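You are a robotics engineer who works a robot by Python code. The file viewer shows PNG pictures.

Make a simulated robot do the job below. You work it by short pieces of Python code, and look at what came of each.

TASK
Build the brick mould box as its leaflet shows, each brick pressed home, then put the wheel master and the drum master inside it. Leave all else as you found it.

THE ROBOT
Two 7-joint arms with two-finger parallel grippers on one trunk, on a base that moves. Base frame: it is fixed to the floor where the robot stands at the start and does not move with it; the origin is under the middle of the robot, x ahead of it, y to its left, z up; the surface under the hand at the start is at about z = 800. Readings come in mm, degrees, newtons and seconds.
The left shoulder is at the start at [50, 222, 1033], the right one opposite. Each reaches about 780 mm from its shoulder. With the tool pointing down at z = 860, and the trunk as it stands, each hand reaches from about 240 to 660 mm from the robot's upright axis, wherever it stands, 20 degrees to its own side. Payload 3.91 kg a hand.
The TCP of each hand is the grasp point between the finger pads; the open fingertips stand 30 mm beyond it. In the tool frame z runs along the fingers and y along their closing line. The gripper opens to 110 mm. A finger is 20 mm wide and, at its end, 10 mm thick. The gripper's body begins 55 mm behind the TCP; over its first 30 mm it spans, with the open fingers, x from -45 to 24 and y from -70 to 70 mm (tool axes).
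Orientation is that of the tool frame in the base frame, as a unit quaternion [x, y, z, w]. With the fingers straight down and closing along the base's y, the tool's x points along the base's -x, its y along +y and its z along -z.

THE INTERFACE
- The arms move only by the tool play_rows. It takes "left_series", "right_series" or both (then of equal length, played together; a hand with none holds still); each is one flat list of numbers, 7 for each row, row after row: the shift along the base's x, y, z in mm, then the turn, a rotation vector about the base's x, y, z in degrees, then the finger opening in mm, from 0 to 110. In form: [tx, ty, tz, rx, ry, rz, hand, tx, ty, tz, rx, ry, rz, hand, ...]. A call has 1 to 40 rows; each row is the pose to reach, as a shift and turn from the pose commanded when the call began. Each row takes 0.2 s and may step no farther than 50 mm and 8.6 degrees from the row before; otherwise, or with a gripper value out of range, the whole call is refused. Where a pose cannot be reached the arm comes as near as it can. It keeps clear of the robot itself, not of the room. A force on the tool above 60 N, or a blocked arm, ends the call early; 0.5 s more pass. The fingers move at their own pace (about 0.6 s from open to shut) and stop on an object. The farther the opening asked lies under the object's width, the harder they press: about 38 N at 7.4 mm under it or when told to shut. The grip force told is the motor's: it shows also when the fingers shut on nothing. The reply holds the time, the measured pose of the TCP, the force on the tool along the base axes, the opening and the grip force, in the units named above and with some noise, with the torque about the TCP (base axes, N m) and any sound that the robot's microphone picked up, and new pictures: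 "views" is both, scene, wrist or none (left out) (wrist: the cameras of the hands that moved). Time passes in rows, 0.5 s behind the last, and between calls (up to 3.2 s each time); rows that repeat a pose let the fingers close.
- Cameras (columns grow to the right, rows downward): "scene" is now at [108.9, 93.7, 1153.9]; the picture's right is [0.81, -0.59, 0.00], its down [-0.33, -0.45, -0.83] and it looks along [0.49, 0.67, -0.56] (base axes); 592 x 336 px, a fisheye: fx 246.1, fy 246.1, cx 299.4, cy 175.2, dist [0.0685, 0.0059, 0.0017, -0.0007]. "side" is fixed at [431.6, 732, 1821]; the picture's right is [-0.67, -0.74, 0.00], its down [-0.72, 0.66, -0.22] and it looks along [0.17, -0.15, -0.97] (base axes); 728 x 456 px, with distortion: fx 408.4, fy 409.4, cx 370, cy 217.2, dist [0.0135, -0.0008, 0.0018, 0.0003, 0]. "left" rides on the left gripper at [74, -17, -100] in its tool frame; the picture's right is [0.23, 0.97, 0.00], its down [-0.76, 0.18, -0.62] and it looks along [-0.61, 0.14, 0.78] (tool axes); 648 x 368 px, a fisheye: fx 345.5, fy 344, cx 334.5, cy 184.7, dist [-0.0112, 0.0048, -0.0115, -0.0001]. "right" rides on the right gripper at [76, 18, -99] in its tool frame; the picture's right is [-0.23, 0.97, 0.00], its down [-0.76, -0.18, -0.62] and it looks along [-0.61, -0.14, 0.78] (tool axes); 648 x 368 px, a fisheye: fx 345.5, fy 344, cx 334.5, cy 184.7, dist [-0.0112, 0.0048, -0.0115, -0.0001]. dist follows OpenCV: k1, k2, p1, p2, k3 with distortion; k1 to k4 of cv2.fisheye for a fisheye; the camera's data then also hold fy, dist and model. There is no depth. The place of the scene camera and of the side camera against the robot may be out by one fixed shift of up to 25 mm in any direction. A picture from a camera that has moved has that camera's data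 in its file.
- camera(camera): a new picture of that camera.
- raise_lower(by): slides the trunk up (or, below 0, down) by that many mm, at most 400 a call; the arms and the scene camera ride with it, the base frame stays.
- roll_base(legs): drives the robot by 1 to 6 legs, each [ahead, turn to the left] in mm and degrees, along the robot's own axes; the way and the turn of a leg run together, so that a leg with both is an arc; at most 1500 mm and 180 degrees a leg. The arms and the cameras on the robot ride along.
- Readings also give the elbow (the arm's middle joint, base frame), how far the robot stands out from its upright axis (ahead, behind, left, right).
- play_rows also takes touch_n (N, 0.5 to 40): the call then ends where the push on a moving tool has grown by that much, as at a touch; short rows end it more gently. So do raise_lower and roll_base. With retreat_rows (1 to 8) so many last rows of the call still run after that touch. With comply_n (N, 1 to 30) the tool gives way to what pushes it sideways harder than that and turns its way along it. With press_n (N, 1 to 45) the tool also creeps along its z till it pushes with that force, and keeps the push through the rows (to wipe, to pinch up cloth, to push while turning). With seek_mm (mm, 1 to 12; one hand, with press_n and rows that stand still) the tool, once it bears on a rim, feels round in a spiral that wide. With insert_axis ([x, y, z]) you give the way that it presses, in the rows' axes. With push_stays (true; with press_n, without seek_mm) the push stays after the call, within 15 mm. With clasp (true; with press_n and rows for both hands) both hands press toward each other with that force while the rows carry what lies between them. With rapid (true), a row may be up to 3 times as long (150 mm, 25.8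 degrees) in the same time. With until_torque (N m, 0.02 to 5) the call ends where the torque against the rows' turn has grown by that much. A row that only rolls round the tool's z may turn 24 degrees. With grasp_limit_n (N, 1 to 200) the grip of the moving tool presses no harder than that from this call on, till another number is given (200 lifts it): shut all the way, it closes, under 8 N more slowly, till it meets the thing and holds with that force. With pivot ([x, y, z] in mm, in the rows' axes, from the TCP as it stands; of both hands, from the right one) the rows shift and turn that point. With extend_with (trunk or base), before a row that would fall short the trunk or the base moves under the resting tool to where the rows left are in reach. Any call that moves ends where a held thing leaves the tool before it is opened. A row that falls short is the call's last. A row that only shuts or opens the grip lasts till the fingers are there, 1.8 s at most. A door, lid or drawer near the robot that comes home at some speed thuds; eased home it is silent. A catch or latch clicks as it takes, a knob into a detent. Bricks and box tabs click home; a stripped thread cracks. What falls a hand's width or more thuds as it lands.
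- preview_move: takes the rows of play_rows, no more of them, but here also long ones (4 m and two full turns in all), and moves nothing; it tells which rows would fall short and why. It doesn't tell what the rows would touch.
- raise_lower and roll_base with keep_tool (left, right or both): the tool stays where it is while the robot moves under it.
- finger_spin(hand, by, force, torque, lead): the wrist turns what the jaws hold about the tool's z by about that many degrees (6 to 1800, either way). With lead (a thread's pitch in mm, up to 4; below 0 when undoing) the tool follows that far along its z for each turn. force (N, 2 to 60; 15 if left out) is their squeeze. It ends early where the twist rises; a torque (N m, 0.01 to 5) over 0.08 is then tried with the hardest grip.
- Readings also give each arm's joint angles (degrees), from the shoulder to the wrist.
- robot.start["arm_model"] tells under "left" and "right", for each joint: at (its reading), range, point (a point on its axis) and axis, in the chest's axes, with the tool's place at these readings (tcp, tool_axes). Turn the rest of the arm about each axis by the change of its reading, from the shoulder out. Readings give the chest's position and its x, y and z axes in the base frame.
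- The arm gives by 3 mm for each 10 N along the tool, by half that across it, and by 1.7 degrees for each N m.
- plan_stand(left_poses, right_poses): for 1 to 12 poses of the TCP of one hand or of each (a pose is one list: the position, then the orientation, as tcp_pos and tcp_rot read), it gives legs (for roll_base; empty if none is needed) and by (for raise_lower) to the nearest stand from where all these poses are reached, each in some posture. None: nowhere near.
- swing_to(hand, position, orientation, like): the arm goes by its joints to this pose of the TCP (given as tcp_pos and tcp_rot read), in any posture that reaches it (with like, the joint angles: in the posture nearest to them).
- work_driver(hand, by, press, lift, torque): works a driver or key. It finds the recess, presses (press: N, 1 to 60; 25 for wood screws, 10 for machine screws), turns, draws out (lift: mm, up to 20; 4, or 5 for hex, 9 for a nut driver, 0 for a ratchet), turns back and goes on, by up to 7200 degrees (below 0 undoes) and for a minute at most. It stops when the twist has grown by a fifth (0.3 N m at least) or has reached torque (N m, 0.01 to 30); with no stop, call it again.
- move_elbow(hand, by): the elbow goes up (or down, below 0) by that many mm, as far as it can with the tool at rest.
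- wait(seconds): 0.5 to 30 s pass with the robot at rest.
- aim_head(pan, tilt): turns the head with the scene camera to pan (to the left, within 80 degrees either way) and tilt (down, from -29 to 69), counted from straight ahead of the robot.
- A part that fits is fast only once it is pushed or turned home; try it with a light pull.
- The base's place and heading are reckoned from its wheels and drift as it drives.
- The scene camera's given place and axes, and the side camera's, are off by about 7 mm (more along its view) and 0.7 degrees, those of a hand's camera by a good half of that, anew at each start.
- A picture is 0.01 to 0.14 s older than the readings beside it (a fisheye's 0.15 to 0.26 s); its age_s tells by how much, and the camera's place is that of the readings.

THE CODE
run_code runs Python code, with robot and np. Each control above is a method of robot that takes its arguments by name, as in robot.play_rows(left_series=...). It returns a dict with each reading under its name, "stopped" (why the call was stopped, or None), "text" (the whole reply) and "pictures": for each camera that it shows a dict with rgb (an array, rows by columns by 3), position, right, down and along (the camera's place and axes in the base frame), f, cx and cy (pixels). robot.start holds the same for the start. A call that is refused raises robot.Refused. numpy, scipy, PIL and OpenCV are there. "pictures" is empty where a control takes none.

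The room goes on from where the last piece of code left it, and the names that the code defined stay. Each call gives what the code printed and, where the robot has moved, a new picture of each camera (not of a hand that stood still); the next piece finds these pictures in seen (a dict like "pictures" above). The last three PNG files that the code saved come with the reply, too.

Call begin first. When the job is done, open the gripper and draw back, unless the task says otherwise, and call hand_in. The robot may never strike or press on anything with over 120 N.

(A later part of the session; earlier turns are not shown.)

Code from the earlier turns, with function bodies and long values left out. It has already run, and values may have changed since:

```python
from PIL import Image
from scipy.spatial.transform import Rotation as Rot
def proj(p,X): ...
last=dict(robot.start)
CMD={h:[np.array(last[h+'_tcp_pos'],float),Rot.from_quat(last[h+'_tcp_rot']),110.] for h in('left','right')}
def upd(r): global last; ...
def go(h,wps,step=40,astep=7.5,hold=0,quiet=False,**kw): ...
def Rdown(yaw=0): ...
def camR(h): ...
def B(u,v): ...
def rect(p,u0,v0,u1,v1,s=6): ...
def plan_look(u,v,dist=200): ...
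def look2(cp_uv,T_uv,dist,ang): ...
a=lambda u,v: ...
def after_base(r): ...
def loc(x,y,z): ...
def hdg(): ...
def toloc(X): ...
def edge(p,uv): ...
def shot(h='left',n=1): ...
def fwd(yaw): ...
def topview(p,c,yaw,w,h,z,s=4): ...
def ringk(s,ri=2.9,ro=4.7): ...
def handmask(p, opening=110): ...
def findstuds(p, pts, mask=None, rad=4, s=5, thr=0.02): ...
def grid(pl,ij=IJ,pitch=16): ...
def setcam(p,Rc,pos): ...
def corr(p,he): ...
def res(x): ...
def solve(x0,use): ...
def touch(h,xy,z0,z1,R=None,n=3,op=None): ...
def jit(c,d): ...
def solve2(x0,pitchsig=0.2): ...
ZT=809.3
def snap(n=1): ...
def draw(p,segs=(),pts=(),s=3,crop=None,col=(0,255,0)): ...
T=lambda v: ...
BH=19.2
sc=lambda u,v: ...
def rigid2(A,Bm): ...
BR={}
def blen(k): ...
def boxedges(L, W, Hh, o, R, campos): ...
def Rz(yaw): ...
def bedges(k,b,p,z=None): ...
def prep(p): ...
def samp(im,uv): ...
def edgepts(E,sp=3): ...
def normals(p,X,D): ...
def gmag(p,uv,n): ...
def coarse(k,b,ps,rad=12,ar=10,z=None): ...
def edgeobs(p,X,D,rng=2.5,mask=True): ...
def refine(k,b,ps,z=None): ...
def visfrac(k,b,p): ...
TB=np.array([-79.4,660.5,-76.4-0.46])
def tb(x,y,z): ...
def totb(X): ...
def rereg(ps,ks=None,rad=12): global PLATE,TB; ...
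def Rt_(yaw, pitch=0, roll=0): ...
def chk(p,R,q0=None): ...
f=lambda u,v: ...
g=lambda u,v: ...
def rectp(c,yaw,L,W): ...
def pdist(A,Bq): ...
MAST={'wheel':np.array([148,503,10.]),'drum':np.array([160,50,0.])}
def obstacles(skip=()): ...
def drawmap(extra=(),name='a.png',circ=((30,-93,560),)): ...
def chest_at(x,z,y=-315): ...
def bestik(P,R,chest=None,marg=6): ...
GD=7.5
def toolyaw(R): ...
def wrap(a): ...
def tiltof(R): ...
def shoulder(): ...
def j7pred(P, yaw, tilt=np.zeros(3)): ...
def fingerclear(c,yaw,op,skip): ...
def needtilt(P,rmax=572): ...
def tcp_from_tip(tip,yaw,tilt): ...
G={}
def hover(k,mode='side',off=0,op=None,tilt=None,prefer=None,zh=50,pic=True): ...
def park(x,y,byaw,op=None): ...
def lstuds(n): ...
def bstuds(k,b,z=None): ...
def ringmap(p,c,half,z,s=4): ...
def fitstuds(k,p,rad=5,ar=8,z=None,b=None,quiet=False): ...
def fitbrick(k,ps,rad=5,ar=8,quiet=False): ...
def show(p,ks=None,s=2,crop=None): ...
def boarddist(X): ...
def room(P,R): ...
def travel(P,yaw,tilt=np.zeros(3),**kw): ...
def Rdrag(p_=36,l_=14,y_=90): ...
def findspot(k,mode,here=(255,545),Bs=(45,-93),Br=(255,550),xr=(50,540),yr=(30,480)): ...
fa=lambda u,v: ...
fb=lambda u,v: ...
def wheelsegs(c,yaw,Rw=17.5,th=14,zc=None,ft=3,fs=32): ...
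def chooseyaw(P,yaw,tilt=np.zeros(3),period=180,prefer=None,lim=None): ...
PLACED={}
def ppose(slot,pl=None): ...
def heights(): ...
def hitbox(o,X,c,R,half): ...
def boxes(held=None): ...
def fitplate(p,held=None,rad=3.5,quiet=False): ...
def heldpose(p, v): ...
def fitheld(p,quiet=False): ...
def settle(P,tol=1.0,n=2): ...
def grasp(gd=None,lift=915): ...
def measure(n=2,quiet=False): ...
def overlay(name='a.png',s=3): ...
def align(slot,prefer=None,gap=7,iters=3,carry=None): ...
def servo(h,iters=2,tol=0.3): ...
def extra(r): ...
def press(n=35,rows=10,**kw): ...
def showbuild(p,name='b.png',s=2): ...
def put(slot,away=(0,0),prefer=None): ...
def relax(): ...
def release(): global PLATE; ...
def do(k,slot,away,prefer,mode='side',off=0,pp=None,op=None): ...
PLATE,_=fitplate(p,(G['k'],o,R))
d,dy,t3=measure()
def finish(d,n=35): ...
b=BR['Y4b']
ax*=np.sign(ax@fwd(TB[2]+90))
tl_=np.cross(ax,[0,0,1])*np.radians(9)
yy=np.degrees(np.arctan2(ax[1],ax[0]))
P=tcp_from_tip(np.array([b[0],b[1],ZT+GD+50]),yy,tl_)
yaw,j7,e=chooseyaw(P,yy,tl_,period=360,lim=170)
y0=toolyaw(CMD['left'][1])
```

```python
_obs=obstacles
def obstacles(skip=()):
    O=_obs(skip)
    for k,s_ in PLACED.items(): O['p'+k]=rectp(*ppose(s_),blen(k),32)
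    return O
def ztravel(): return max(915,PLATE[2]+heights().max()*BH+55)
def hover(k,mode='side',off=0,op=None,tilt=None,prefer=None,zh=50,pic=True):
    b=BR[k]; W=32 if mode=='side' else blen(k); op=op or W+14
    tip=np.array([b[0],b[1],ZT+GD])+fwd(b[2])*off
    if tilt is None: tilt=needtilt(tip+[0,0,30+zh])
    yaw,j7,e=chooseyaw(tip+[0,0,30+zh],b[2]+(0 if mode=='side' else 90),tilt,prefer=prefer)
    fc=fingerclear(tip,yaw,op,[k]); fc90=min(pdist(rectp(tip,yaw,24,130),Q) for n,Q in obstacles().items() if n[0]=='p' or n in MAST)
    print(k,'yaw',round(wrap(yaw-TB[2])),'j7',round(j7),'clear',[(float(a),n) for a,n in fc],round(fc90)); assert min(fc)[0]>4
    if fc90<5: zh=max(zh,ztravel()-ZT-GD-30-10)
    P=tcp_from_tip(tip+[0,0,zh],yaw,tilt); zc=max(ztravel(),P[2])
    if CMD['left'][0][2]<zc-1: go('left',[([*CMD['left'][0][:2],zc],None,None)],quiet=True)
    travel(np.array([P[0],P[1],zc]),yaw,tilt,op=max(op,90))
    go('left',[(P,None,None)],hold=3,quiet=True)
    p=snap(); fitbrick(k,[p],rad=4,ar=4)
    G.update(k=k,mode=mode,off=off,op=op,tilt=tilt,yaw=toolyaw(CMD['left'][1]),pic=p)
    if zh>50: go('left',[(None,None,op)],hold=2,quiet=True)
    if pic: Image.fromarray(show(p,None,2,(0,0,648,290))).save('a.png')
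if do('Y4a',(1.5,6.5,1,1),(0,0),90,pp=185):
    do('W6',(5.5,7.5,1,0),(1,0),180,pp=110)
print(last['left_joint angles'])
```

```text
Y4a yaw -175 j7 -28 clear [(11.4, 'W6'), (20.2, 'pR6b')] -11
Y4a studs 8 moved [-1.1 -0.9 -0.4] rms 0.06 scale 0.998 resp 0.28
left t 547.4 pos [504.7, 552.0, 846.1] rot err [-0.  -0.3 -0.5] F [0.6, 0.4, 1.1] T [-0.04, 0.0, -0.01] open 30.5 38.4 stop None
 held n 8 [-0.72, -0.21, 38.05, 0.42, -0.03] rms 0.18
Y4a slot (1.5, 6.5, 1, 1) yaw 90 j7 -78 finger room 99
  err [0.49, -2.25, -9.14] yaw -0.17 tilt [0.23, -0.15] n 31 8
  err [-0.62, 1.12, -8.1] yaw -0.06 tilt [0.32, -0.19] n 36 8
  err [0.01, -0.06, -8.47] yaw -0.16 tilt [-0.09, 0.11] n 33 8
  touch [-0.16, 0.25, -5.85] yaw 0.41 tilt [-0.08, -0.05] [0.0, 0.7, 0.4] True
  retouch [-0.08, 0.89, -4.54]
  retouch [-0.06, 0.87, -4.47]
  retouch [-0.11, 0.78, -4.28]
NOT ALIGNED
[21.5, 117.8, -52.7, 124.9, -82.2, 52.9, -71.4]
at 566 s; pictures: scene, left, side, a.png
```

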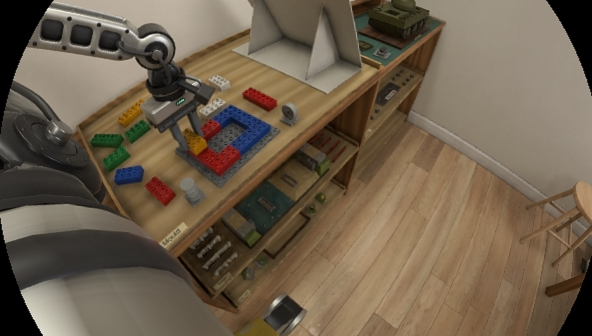

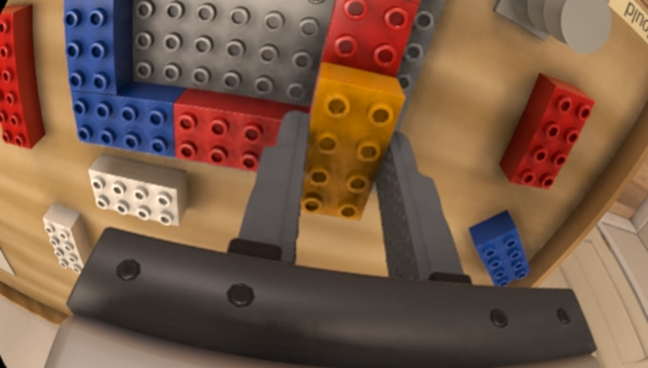

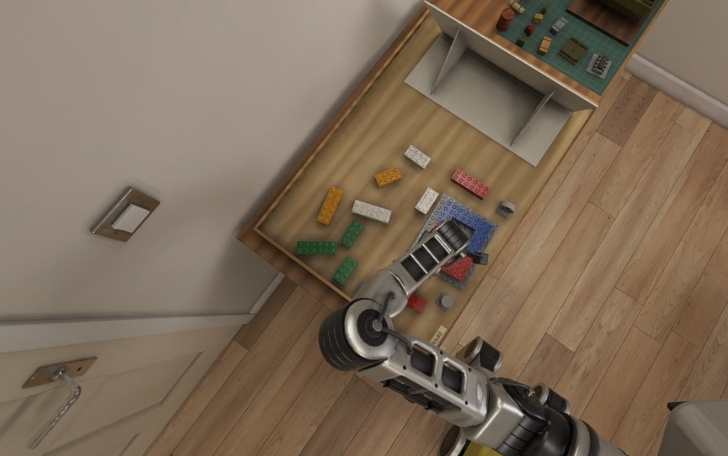

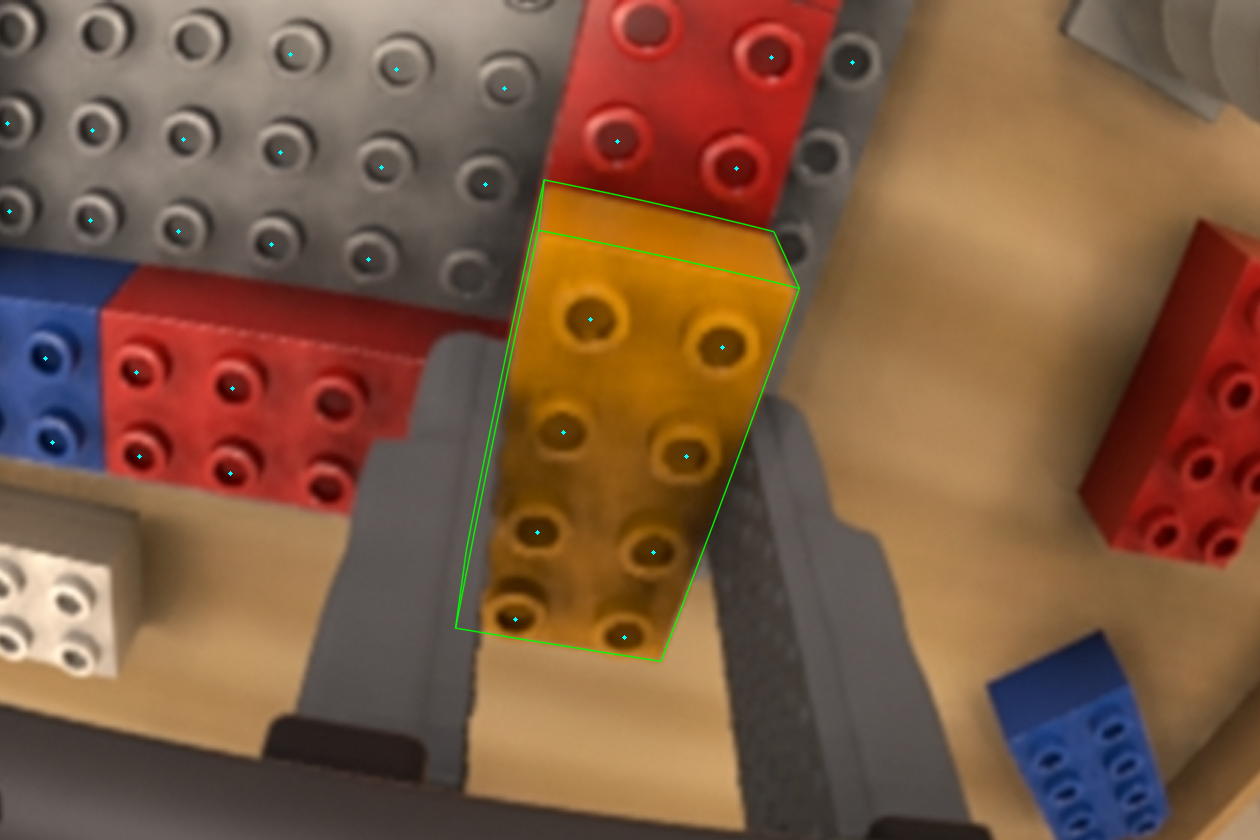

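```python
def rayfix(d,ztrue):
    u=G['o']+G['Rb'][:,2]*BH-G['p']['position']; u=u/-u[2]; k_=np.clip(ztrue-d[2],-1.3,1.3)
    return d-u*k_
def finish(d,n=35):
    global PLATE
    for t in range(3):
        e=min(np.hypot(*d[:2]),np.hypot(*rayfix(d,-3.3)[:2]))
        if e<0.8 and d[2]>-5.2: break
        P=CMD['left'][0]+[d[0],d[1],0]
        go('left',[(CMD['left'][0]+[0,0,3],None,None),(P+[0,0,3],None,None)],quiet=True)
        r=go('left',[(P+[0,0,-5],None,None,0.7)],touch_n=6,quiet=True)
        d,dy,t3=measure(quiet=True); print('  retouch',np.round(d@Rz(PLATE[3]),2).tolist())
    else:
        overlay(); print('NOT ALIGNED'); return False
    z0=d[2]; PLATE=G['pl'].copy()
    r=press(n,12)
    d,dy,t3=measure(quiet=True); overlay()
    print('  home?',np.round(d@Rz(PLATE[3]),2).tolist(),'sank',round(d[2]-z0,1),'yaw',round(dy,2),'tilt',t3[:2].round(2).tolist(),'held',G['hv'].round(1).tolist())
    ok='click' in r['text'] and abs(d[2])<1.4 and np.hypot(*rayfix(d,0)[:2])<0.8
    if ok: release(); showbuild(G['after'])
    else: print('NOT CONFIRMED')
    return ok
d,dy,t3=measure(); print(rayfix(d,-3.3)@Rz(PLATE[3]))
if finish(d):
    do('W6',(5.5,7.5,1,0),(1,0),180,pp=110)
```

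```text
held n 8 [-0.61, -0.43, 37.96, 0.34, -0.04] rms 0.18
 plate n 36 d [2.27, 1.81, 0.04, -0.37] tilt [0.17, 0.06] rms 0.3
 to go (plate axes) [-0.11, 0.78, -4.28] yaw 0.04 tilt [0.17, -0.03]
[ 0.1  0.1 -3.3]
 press [415.2, 550.0, 871.7] [-0.3, 5.8, 37.0] [0.17, 0.27, 0.0] heard: click
  home? [-0.06, 0.63, -0.88] sank 3.4 yaw 0.04 tilt [0.17, 0.15] held [-0.8, -0.4, 38.2, 0.3, 0.0]
  relaxed by 13.9 [0.1, -0.2, 2.1]
  cmd offset [ 1.1 -0.8  0.2]  
 plate n 37 d [-0.11, -1.69, -0.32, 0.05] tilt [0.16, -0.17] rms 0.2
W6 yaw 109 j7 -97 clear [(32.1, 'Y4b'), (7.8, 'G4b')] 123
W6 studs 12 moved [-0.6 -0.6 -0.4] rms 0.31 scale 0.989 resp 0.21
left t 581.0 pos [594.8, 587.4, 847.2] rot err [ 0.1 -0.2  0.1] F [-0.6, 0.1, 0.4] T [0.0, 0.01, 0.01] open 30.4 38.0 stop None
 held n 12 [-0.28, -0.28, 38.7, 0.05, 0.1] rms 0.17
W6 slot (5.5, 7.5, 1, 0) yaw -180 j7 15 finger room 38.3
  err [-3.41, -0.87, -28.45] yaw 0.13 tilt [0.08, -0.23] n 32 12
  err [-2.49, -0.32, -9.34] yaw -0.01 tilt [0.06, -0.18] n 37 12
  err [-0.11, -0.26, -6.33] yaw 0.11 tilt [0.03, -0.1] n 36 12
  touch [-0.38, -0.41, -3.19] yaw 0.14 tilt [0.04, -0.06] [-0.5, 0.3, 0.6] True
 press [453.0, 493.8, 872.8] [-1.1, 8.4, 34.8] [0.23, 0.21, -0.03] heard: click
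  home? [-0.44, -0.46, 0.09] sank 3.3 yaw 0.09 tilt [-0.05, 0.31] held [-0.3, -0.2, 38.6, 0.0, 0.1]
  relaxed by 13.7 [-1.1, 0.7, 2.9]
  cmd offset [ 0.   1.9 -2.2]  
 plate n 56 d [0.45, -0.86, -0.08, -0.2] tilt [0.07, 0.05] rms 0.27
at 600 s; pictures: scene, left, side, a.png, b.png
```

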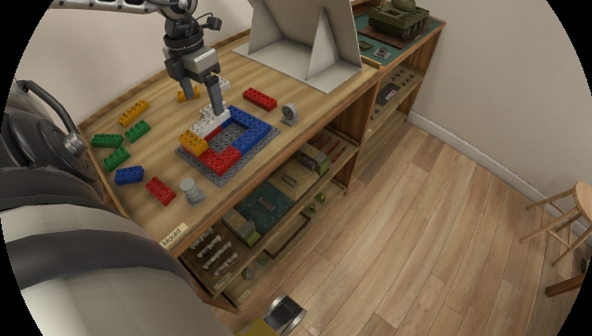

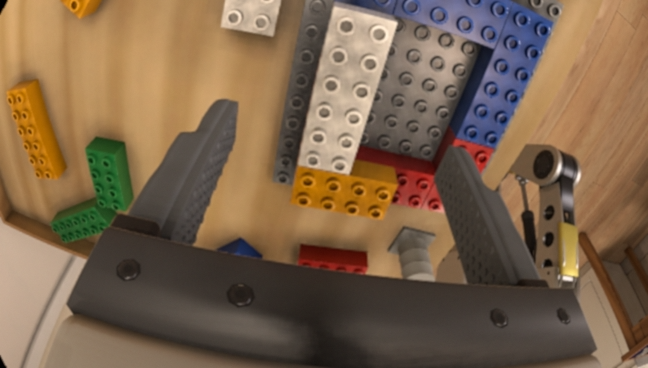

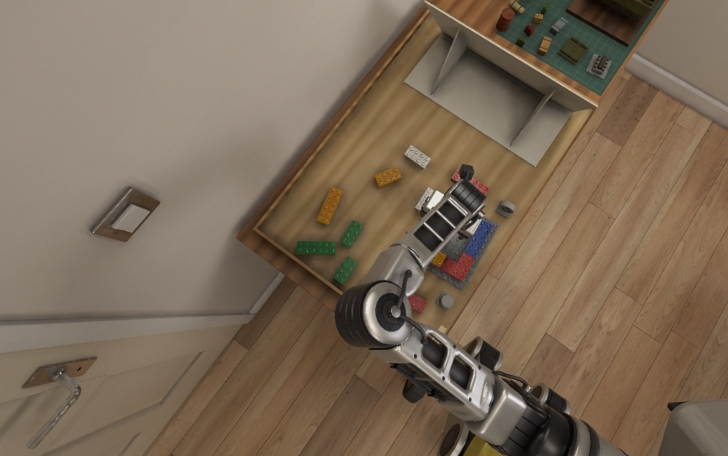

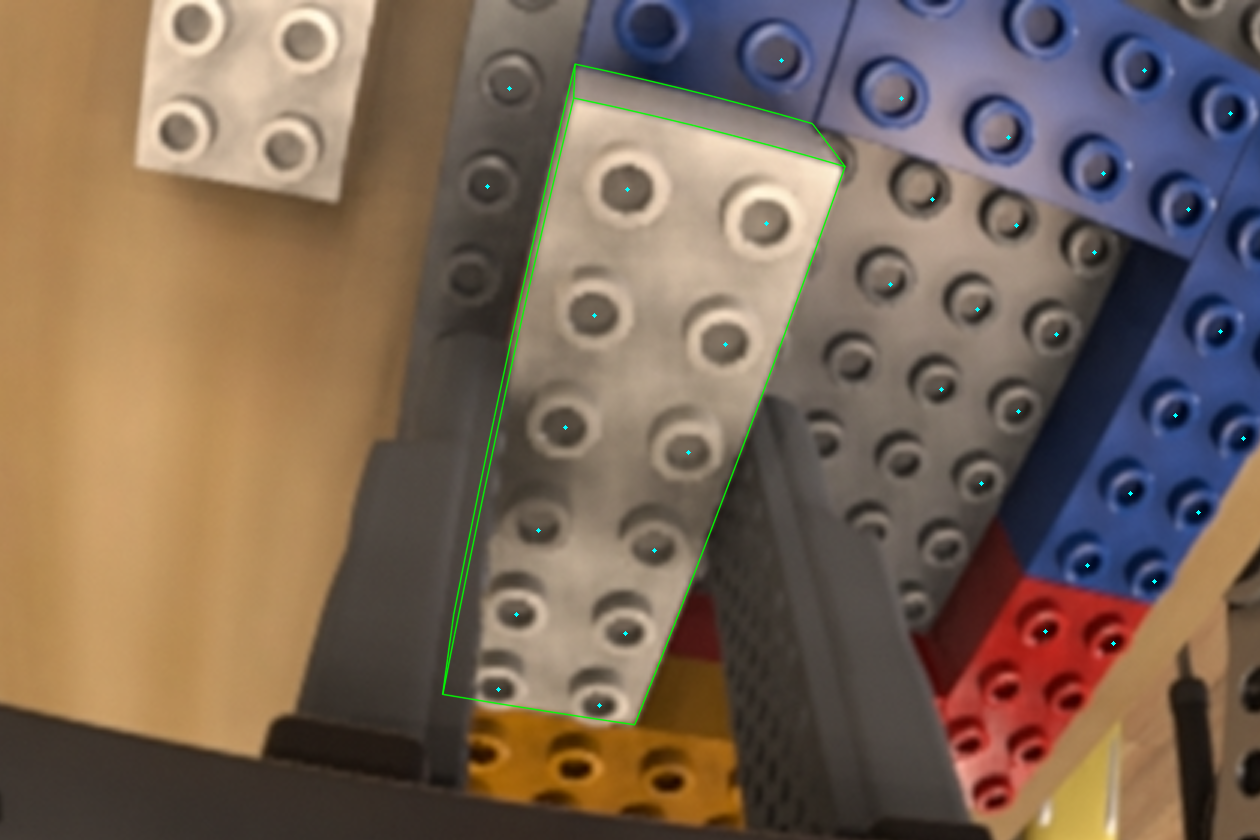

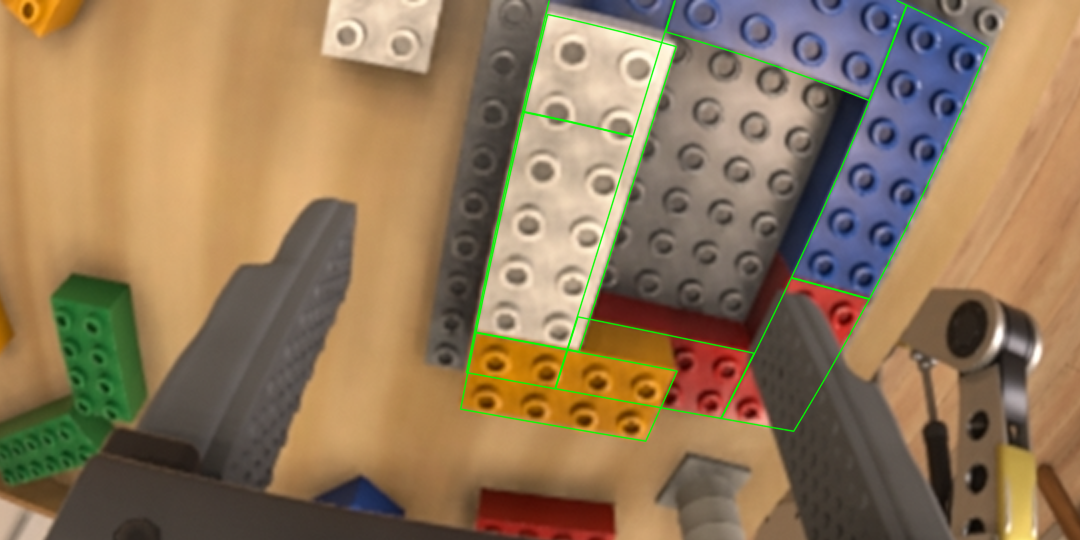

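```python
if do('Y4b',(9.5,6.5,1,1),(1,0),180,mode='end',pp=240,op=78):
    do('W4b',(1.5,2.5,1,1),(0,-1),90,pp=183,op=43)
print(last['left_joint angles'],totb(PLATE[:3]),PLATE[3]-TB[2])
```

```text
Y4b yaw -120 j7 30 clear [(71.2, 'Y6'), (25.6, 'W4a')] 113
Y4b studs 8 moved [ 2.  -0.7  0.2] rms 0.15 scale 0.996 resp 0.27
left t 606.1 pos [638.4, 496.4, 847.3] rot err [-0.2  0.   0.2] F [-0.8, -0.6, 0.6] T [0.02, 0.01, 0.02] open 62.6 38.3 stop None
 held n 8 [0.3, -0.11, 39.07, 0.16, -0.08] rms 0.22
Y4b slot (9.5, 6.5, 1, 1) yaw -180 j7 12 finger room 5.7
  err [-2.63, 0.06, -27.97] yaw -0.24 tilt [0.09, -0.05] n 25 8
  err [-1.57, -0.63, -9.17] yaw -0.21 tilt [0.16, -0.07] n 22 8
  err [-1.06, -0.08, -6.72] yaw 0.32 tilt [-0.25, 0.25] n 21 8
  touch [0.1, 0.01, -3.25] yaw 0.1 tilt [0.11, 0.01] [0.5, -0.8, 0.8] True
 press [457.5, 426.9, 872.6] [3.2, 8.7, 35.9] [0.31, 0.35, -0.06] heard: click
  home? [0.02, 0.01, 0.17] sank 3.4 yaw 0.13 tilt [0.18, -0.05] held [0.5, -0.1, 39.1, -0.1, -0.1]
  relaxed by 15.8 [-0.5, -1.6, 2.5]
  cmd offset [ 1.7 -2.  -0.2]  
 plate n 57 d [-1.21, -0.16, -0.79, 0.1] tilt [-0.01, 0.16] rms 0.2
W4b yaw -177 j7 1 clear [(59.3, 'W4a'), (10.7, 'pB4a')] -22
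W4b studs 8 moved [ 0.1 -0.1 -0.2] rms 0.09 scale 0.997 resp 0.21
left t 633.0 pos [527.4, 460.4, 849.7] rot err [-0.3  0.1 -0.5] F [-2.9, 1.4, 10.1] T [-0.07, 0.25, -0.01] open 30.4 38.1 stop None
 held n 8 [-1.6, -0.17, 40.7, 0.25, -0.05] rms 0.14
W4b slot (1.5, 2.5, 1, 1) yaw 90 j7 -60 finger room 23.6
  err [-0.17, 3.46, -33.59] yaw 0.21 tilt [-0.34, -0.07] n 21 8
  err [-2.57, 2.16, -5.24] yaw -0.74 tilt [0.25, 0.09] n 21 8
  err [-1.5, 0.72, -6.03] yaw -0.26 tilt [0.43, 0.08] n 14 8
  touch [0.17, -2.07, -6.55] yaw 1.59 tilt [0.27, -0.1] [0.0, -0.2, 0.0] True
  retouch [-0.07, 3.22, -9.94]
  retouch [-1.08, -1.35, -4.76]
  retouch [0.53, -0.46, -4.74]
NOT ALIGNED
[15.8, 114.9, -42.3, 134.7, -88.9, 55.8, -54.3] [[292.  110.3 818.9]] 5.3869942647620945
at 653 s; pictures: scene, left, side, b.png, a.png
```

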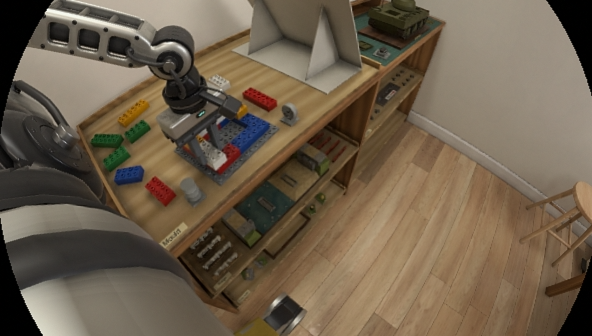

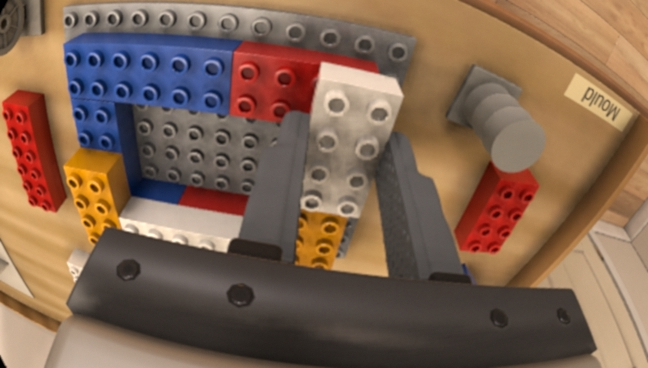

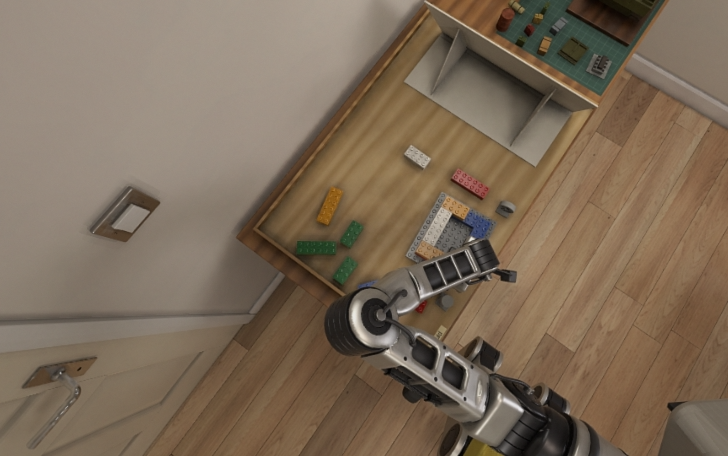

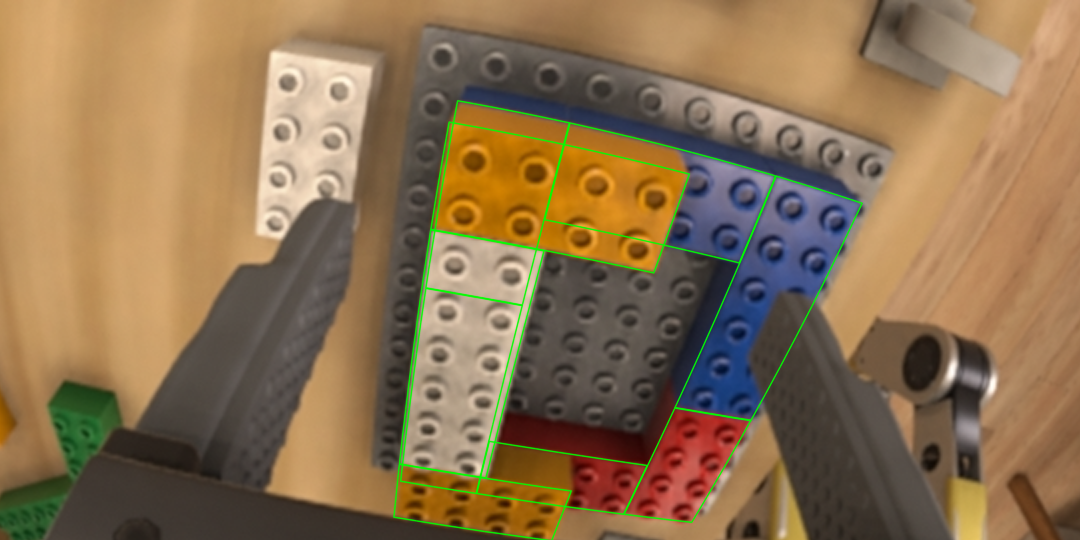

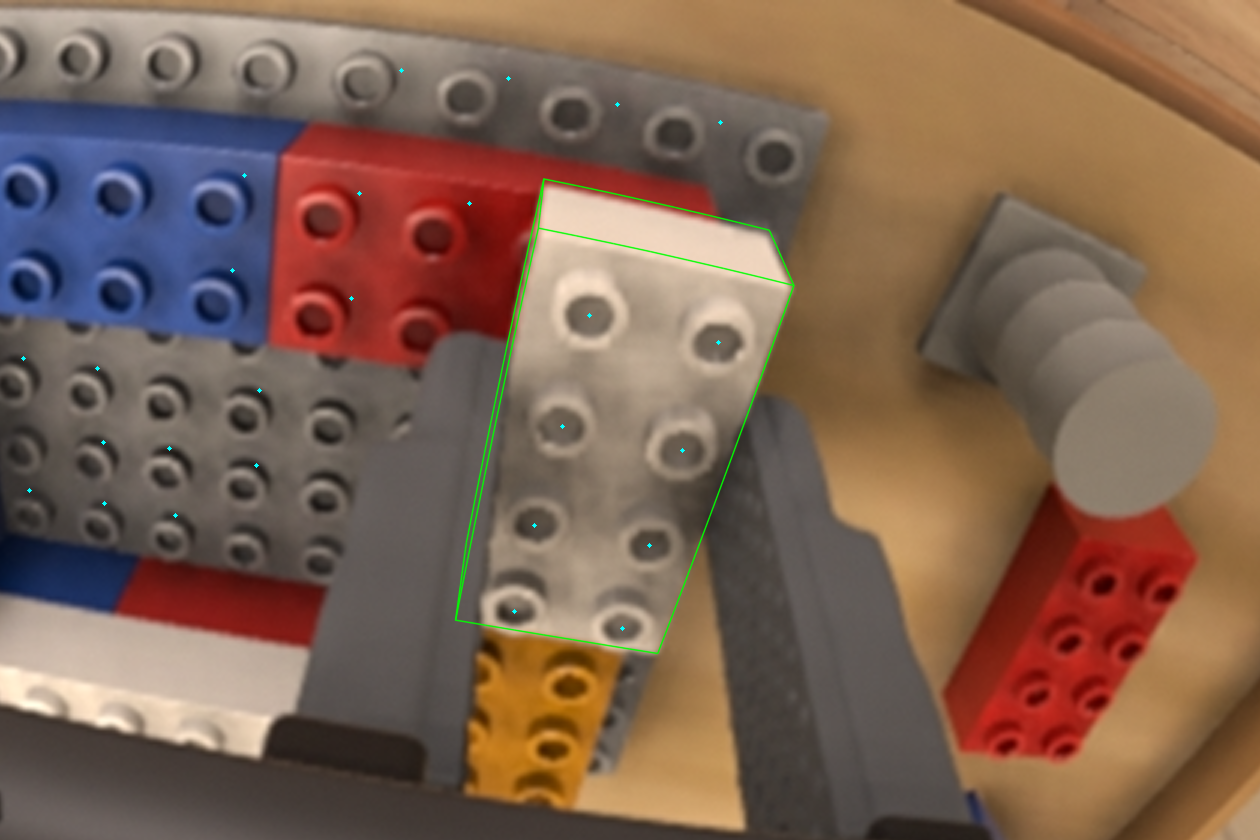

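```python
def coarseplate(p,held=None,rad=12,ar=6):
    prep(p); Hm=heights().ravel(); Gd=grid(PLATE); Gd[:,2]+=Hm*BH; vis=np.ones(120,bool)
    for c,R,hf in boxes(held): vis&=~hitbox(p['position'],Gd,c,R,hf)
    fs={L:ringmap(p,PLATE,140,PLATE[2]+L*BH,3) for L in set(Hm[vis])}
    dx=np.array([(i,j,0) for i in np.arange(-rad,rad+.1,1) for j in np.arange(-rad,rad+.1,1)]); out=[]
    for da in np.arange(-ar,ar+.1,.5):
        Gd=grid(PLATE+[0,0,0,da]); sc_=0
        for L,f in fs.items(): sc_=sc_+f(Gd[vis&(Hm==L)][None]+dx[:,None]).sum(1)
        i=sc_.argmax(); out.append((sc_[i],dx[i,0],dx[i,1],da))
    out.sort(reverse=True); s_=out[0]; print(' coarse',np.round(s_,1))
    return PLATE+[s_[1],s_[2],0,s_[3]]
go('left',[(CMD['left'][0]+[0,0,10],None,None,2),(CMD['left'][0]+[0,0,50],None,None,10)],hold=3)
p=snap(2); v=fitheld(p); o,R=heldpose(p,v); old=PLATE.copy()
PLATE=coarseplate(p,(G['k'],o,R)); PLATE,_=fitplate(p,(G['k'],o,R)); print(PLATE-old,totb(PLATE[:3]),PLATE[3]-TB[2])
showbuild(p,'a.png',2.5)
```

```text
left t 655.1 pos [354.6, 530.9, 928.8] rot err [0. 0. 0.] F [0.5, 0.3, 0.4] T [0.0, 0.0, 0.01] open 30.4 38.0 stop None
 held n 8 [-1.45, -0.48, 40.57, 0.18, -0.08] rms 0.18
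 coarse [14.1  6.   0.   1. ]
 plate n 52 d [-0.04, -0.17, -0.53, -0.14] tilt [0.14, 0.14] rms 0.2
[ 6.  -0.2 -0.5  0.9] [[293.5 116.1 818.4]] 6.243156696611578
at 655 s; pictures: scene, left, side, a.png
```

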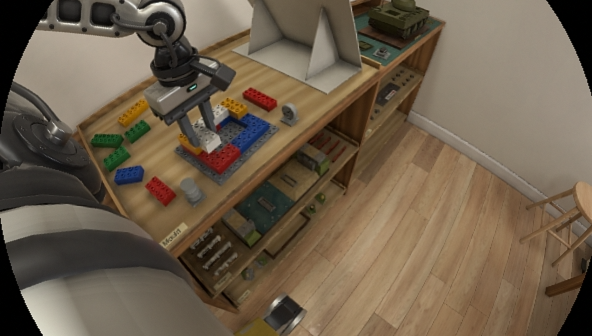

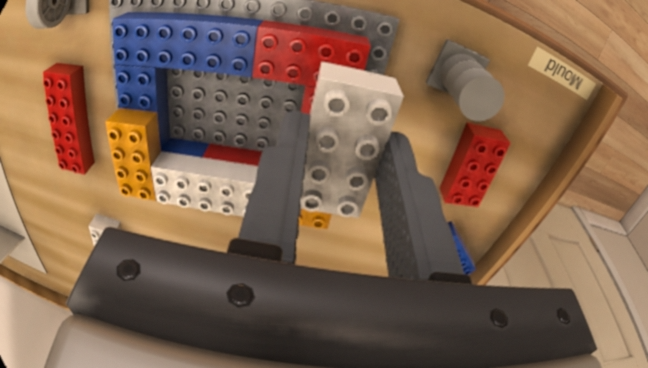

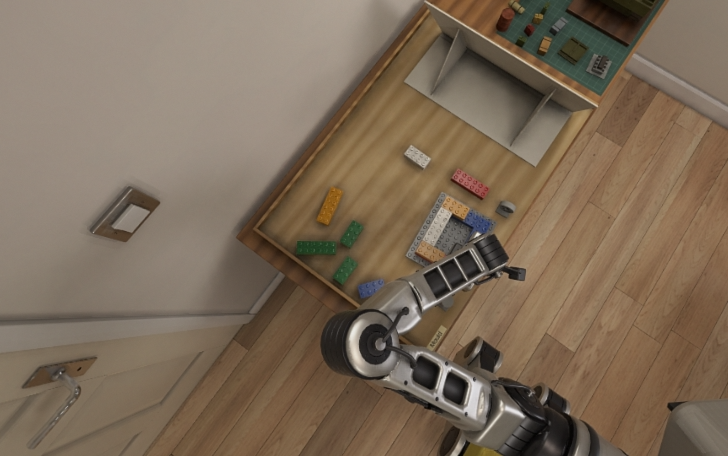

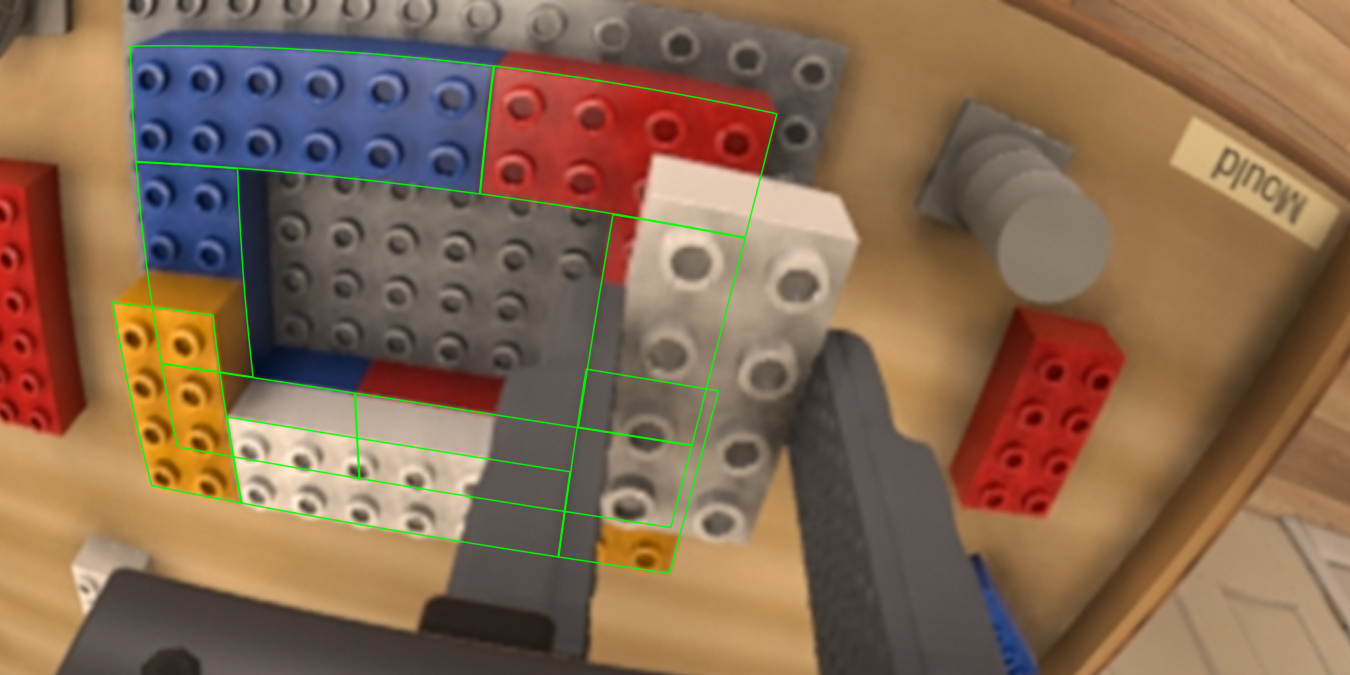

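```python
def obstacles(skip=()):
    O=_obs(skip); O['plate']=rectp(PLATE,PLATE[3],192,160)
    for k,s_ in PLACED.items(): O['p'+k]=rectp(*ppose(s_),blen(k),32)
    return O
_measure=measure
def measure(n=2,quiet=False):
    global PLATE
    try:
        out=_measure(n,quiet); p=G['p']; pl=G['pl']
        Gd=grid(pl); Gd[:,2]+=heights().ravel()*BH
        U=proj(p,Gd); e=np.linalg.norm(p['puv'][:,None]-U[None],axis=2).min(1)
        o=findstuds(p,Gd[heights().ravel()==0],p['mask'],rad=2,thr=0.03)
        good=np.median(e)<0.9 and len(e)>=14 and abs(pl[2]-818.7)<2.2
    except IndexError: good=False
    if not good:
        p=snap(2); v=fitheld(p,True); o,R=heldpose(p,v)
        PLATE=coarseplate(p,(G['k'],o,R),rad=8,ar=3); out=_measure(n,quiet)
    return out
d=put((1.5,2.5,1,1),(0,-1),prefer=90); finish(d)
```

```text
W4b slot (1.5, 2.5, 1, 1) yaw 90 j7 -58 finger room 23.4
  err [0.37, 2.72, -28.43] yaw -0.09 tilt [0.12, -0.06] n 43 8
  err [-0.1, 2.6, -8.02] yaw -0.04 tilt [0.1, -0.09] n 38 8
  err [0.15, 0.54, -6.89] yaw -0.01 tilt [0.16, -0.09] n 37 8
  touch [-0.16, 0.89, -4.23] yaw -0.04 tilt [0.12, -0.01] [-0.2, -0.7, -0.8] True
 press [360.9, 526.3, 874.3] [0.1, 4.2, 34.4] [0.21, 0.18, -0.05] heard: click
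  home? [-0.15, 0.61, -0.58] sank 3.6 yaw 0.04 tilt [0.17, -0.04] held [-1.5, -0.4, 40.7, 0.1, 0.0]
  relaxed by 10.9 [0.0, 0.1, 0.8]
  cmd offset [-1.   2.8 -2.3]  
 plate n 54 d [1.57, -0.5, -0.44, -0.02] tilt [0.13, -0.01] rms 0.2
at 669 s; pictures: scene, left, side, a.png, b.png
```

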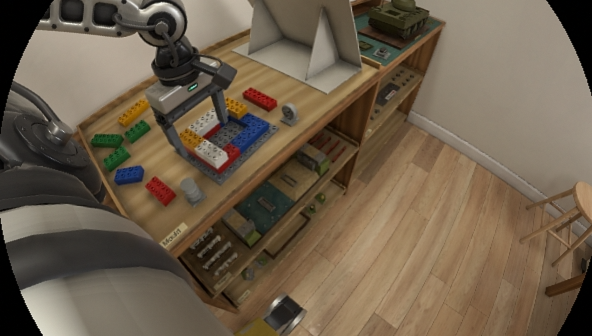

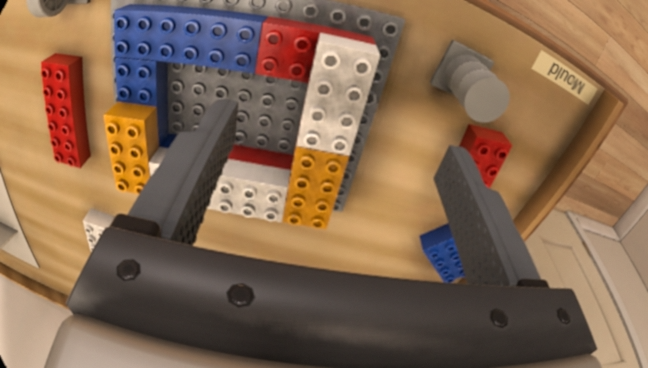

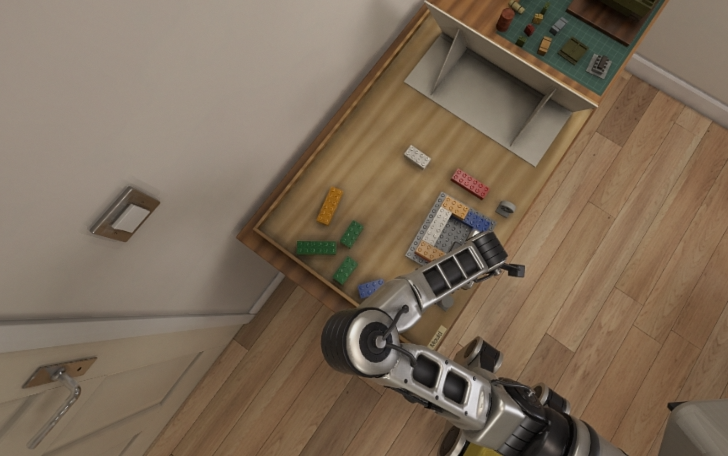

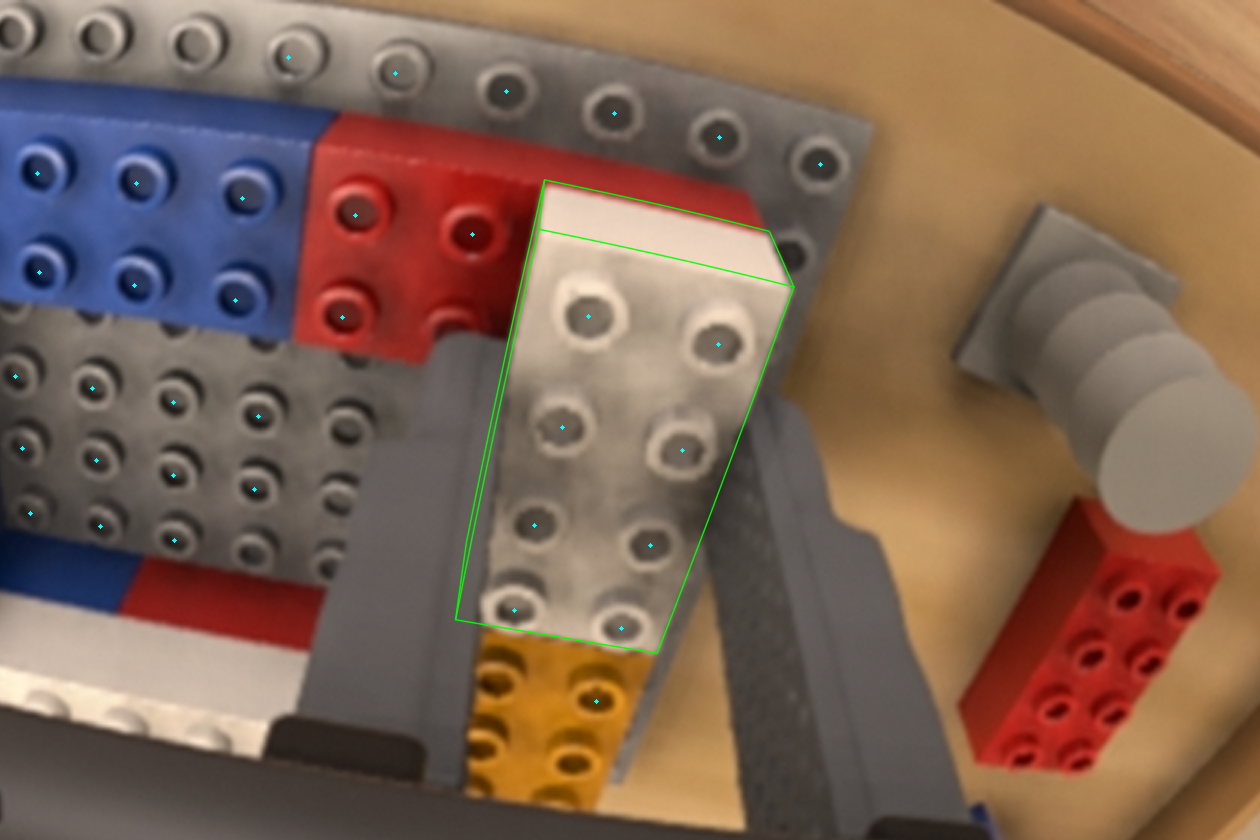

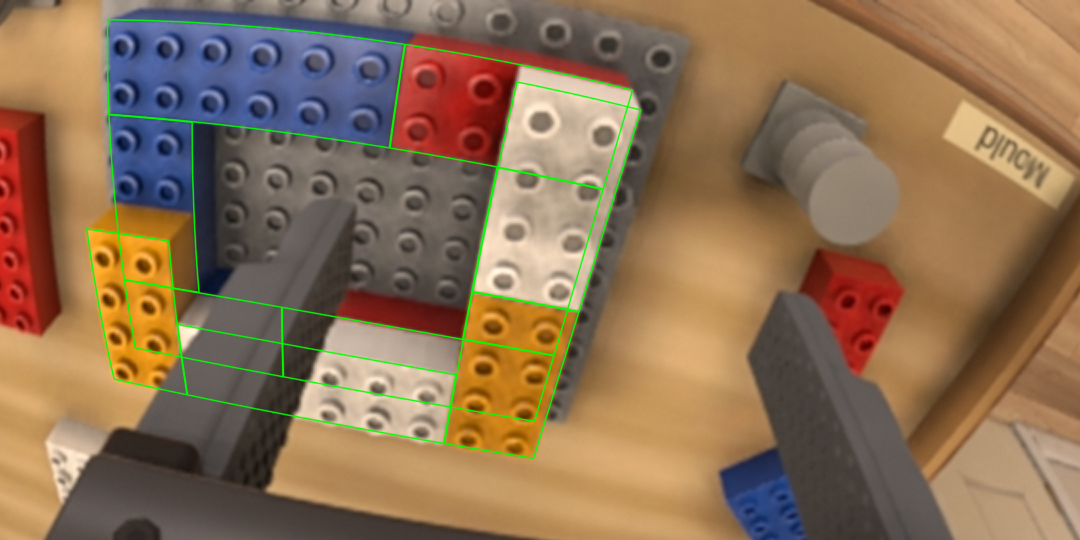

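```python
def offs(k,pp,a): return a*np.sign(fwd(BR[k][2])@fwd(TB[2]+pp))
if do('Y6',(5.5,1.5,1,0),(1,0),180,pp=195):
    do('W4a',(9.5,2.5,1,1),(1,-1),90,pp=90,off=offs('W4a',90,15))
print(last['left_joint angles'],totb(PLATE[:3]),PLATE[3]-TB[2])
```

```text
Y6 yaw -165 j7 -34 clear [(81.8, 'rim'), (33.5, 'G4b')] 160
Y6 studs 12 moved [ 1.  -1.3 -0.4] rms 0.45 scale 0.985 resp 0.3
left t 677.7 pos [676.2, 657.3, 846.7] rot err [-0.3  0.2  0.1] F [-0.6, 0.7, 0.5] T [-0.03, 0.0, -0.01] open 30.3 38.6 stop None
 held n 12 [-1.34, -0.03, 38.31, -0.07, -0.1] rms 0.16
Y6 slot (5.5, 1.5, 1, 0) yaw -180 j7 26 finger room 36.7
  err [-4.72, -0.44, -30.19] yaw 0.02 tilt [-0.01, -0.33] n 36 12
  err [-2.1, -0.97, -9.02] yaw -0.03 tilt [0.26, -0.03] n 28 12
  err [-0.32, -0.98, -6.36] yaw -0.01 tilt [0.36, 0.02] n 28 12
  touch [-0.55, 0.15, -4.04] yaw -0.09 tilt [-0.32, -0.07] [-0.4, 0.7, 0.8] True
 press [368.6, 460.0, 872.3] [2.0, 10.2, 34.9] [0.04, -0.11, 0.08] 
  home? [-0.43, 0.04, -0.8] sank 3.2 yaw -0.03 tilt [-0.12, 0.5] held [-1.3, -0.1, 38.2, 0.0, -0.1]
NOT CONFIRMED
[-22.4, 122.0, -8.9, 121.4, -77.9, 47.5, 36.2] [[292.8 117.8 818.7]] 5.9934649817994625
at 691 s; pictures: scene, left, side, a.png
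```

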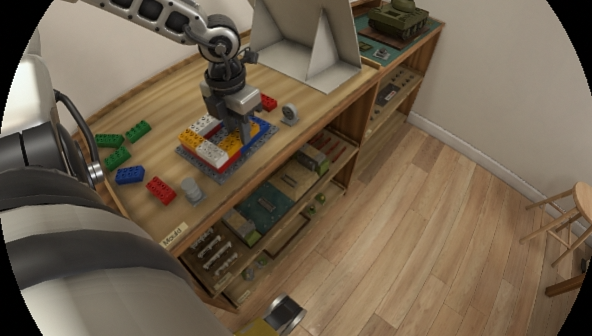

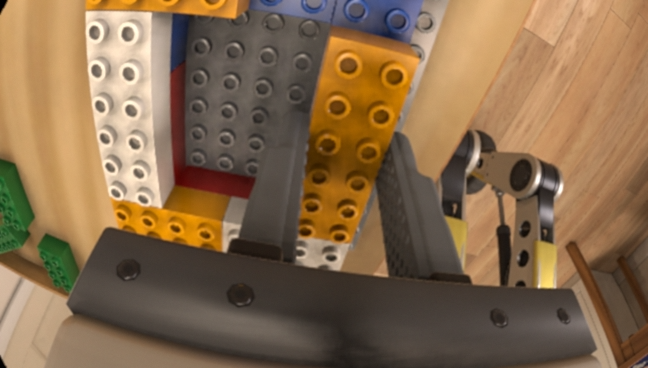

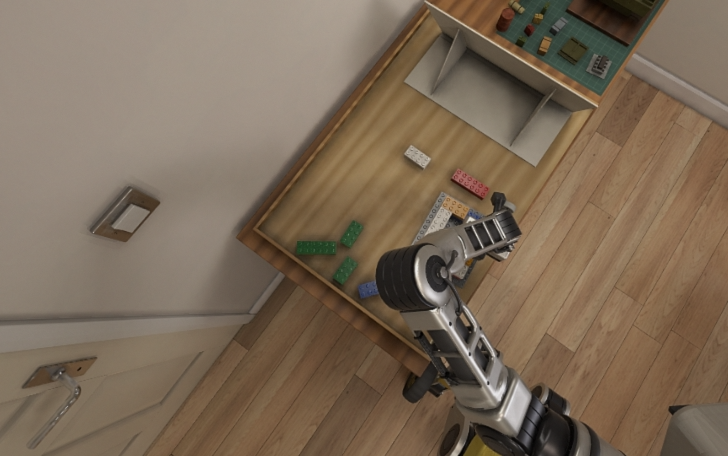

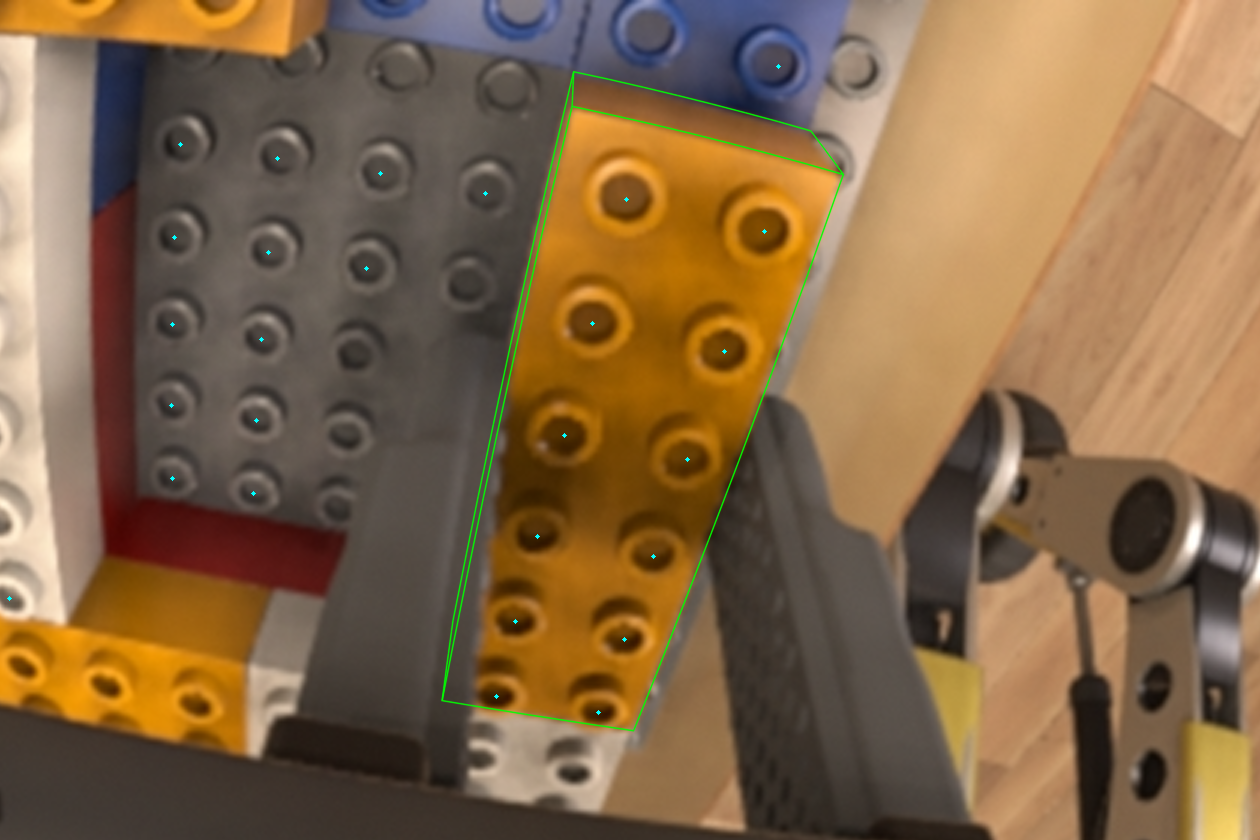

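```python
r=upd(robot.wait(seconds=.5)); print(extra(r),r['left_contact_force'],r['left_torque'])
r=press(44,14); d,dy,t3=measure()
```

```text
[1.2, 9.4, 35.3] [0.07, -0.07, 0.06]
 press [368.7, 459.6, 871.8] [1.7, 9.1, 44.1] [0.3, 0.14, 0.09] heard: click
 held n 12 [-1.38, -0.22, 38.05, -0.04, -0.06] rms 0.16
 plate n 25 d [-0.21, -1.16, -0.22, 0.08] tilt [0.12, 0.04] rms 0.21
 to go (plate axes) [-0.37, -0.22, -0.42] yaw 0.01 tilt [-0.09, 0.37]
at 695 s; pictures: scene, side
```

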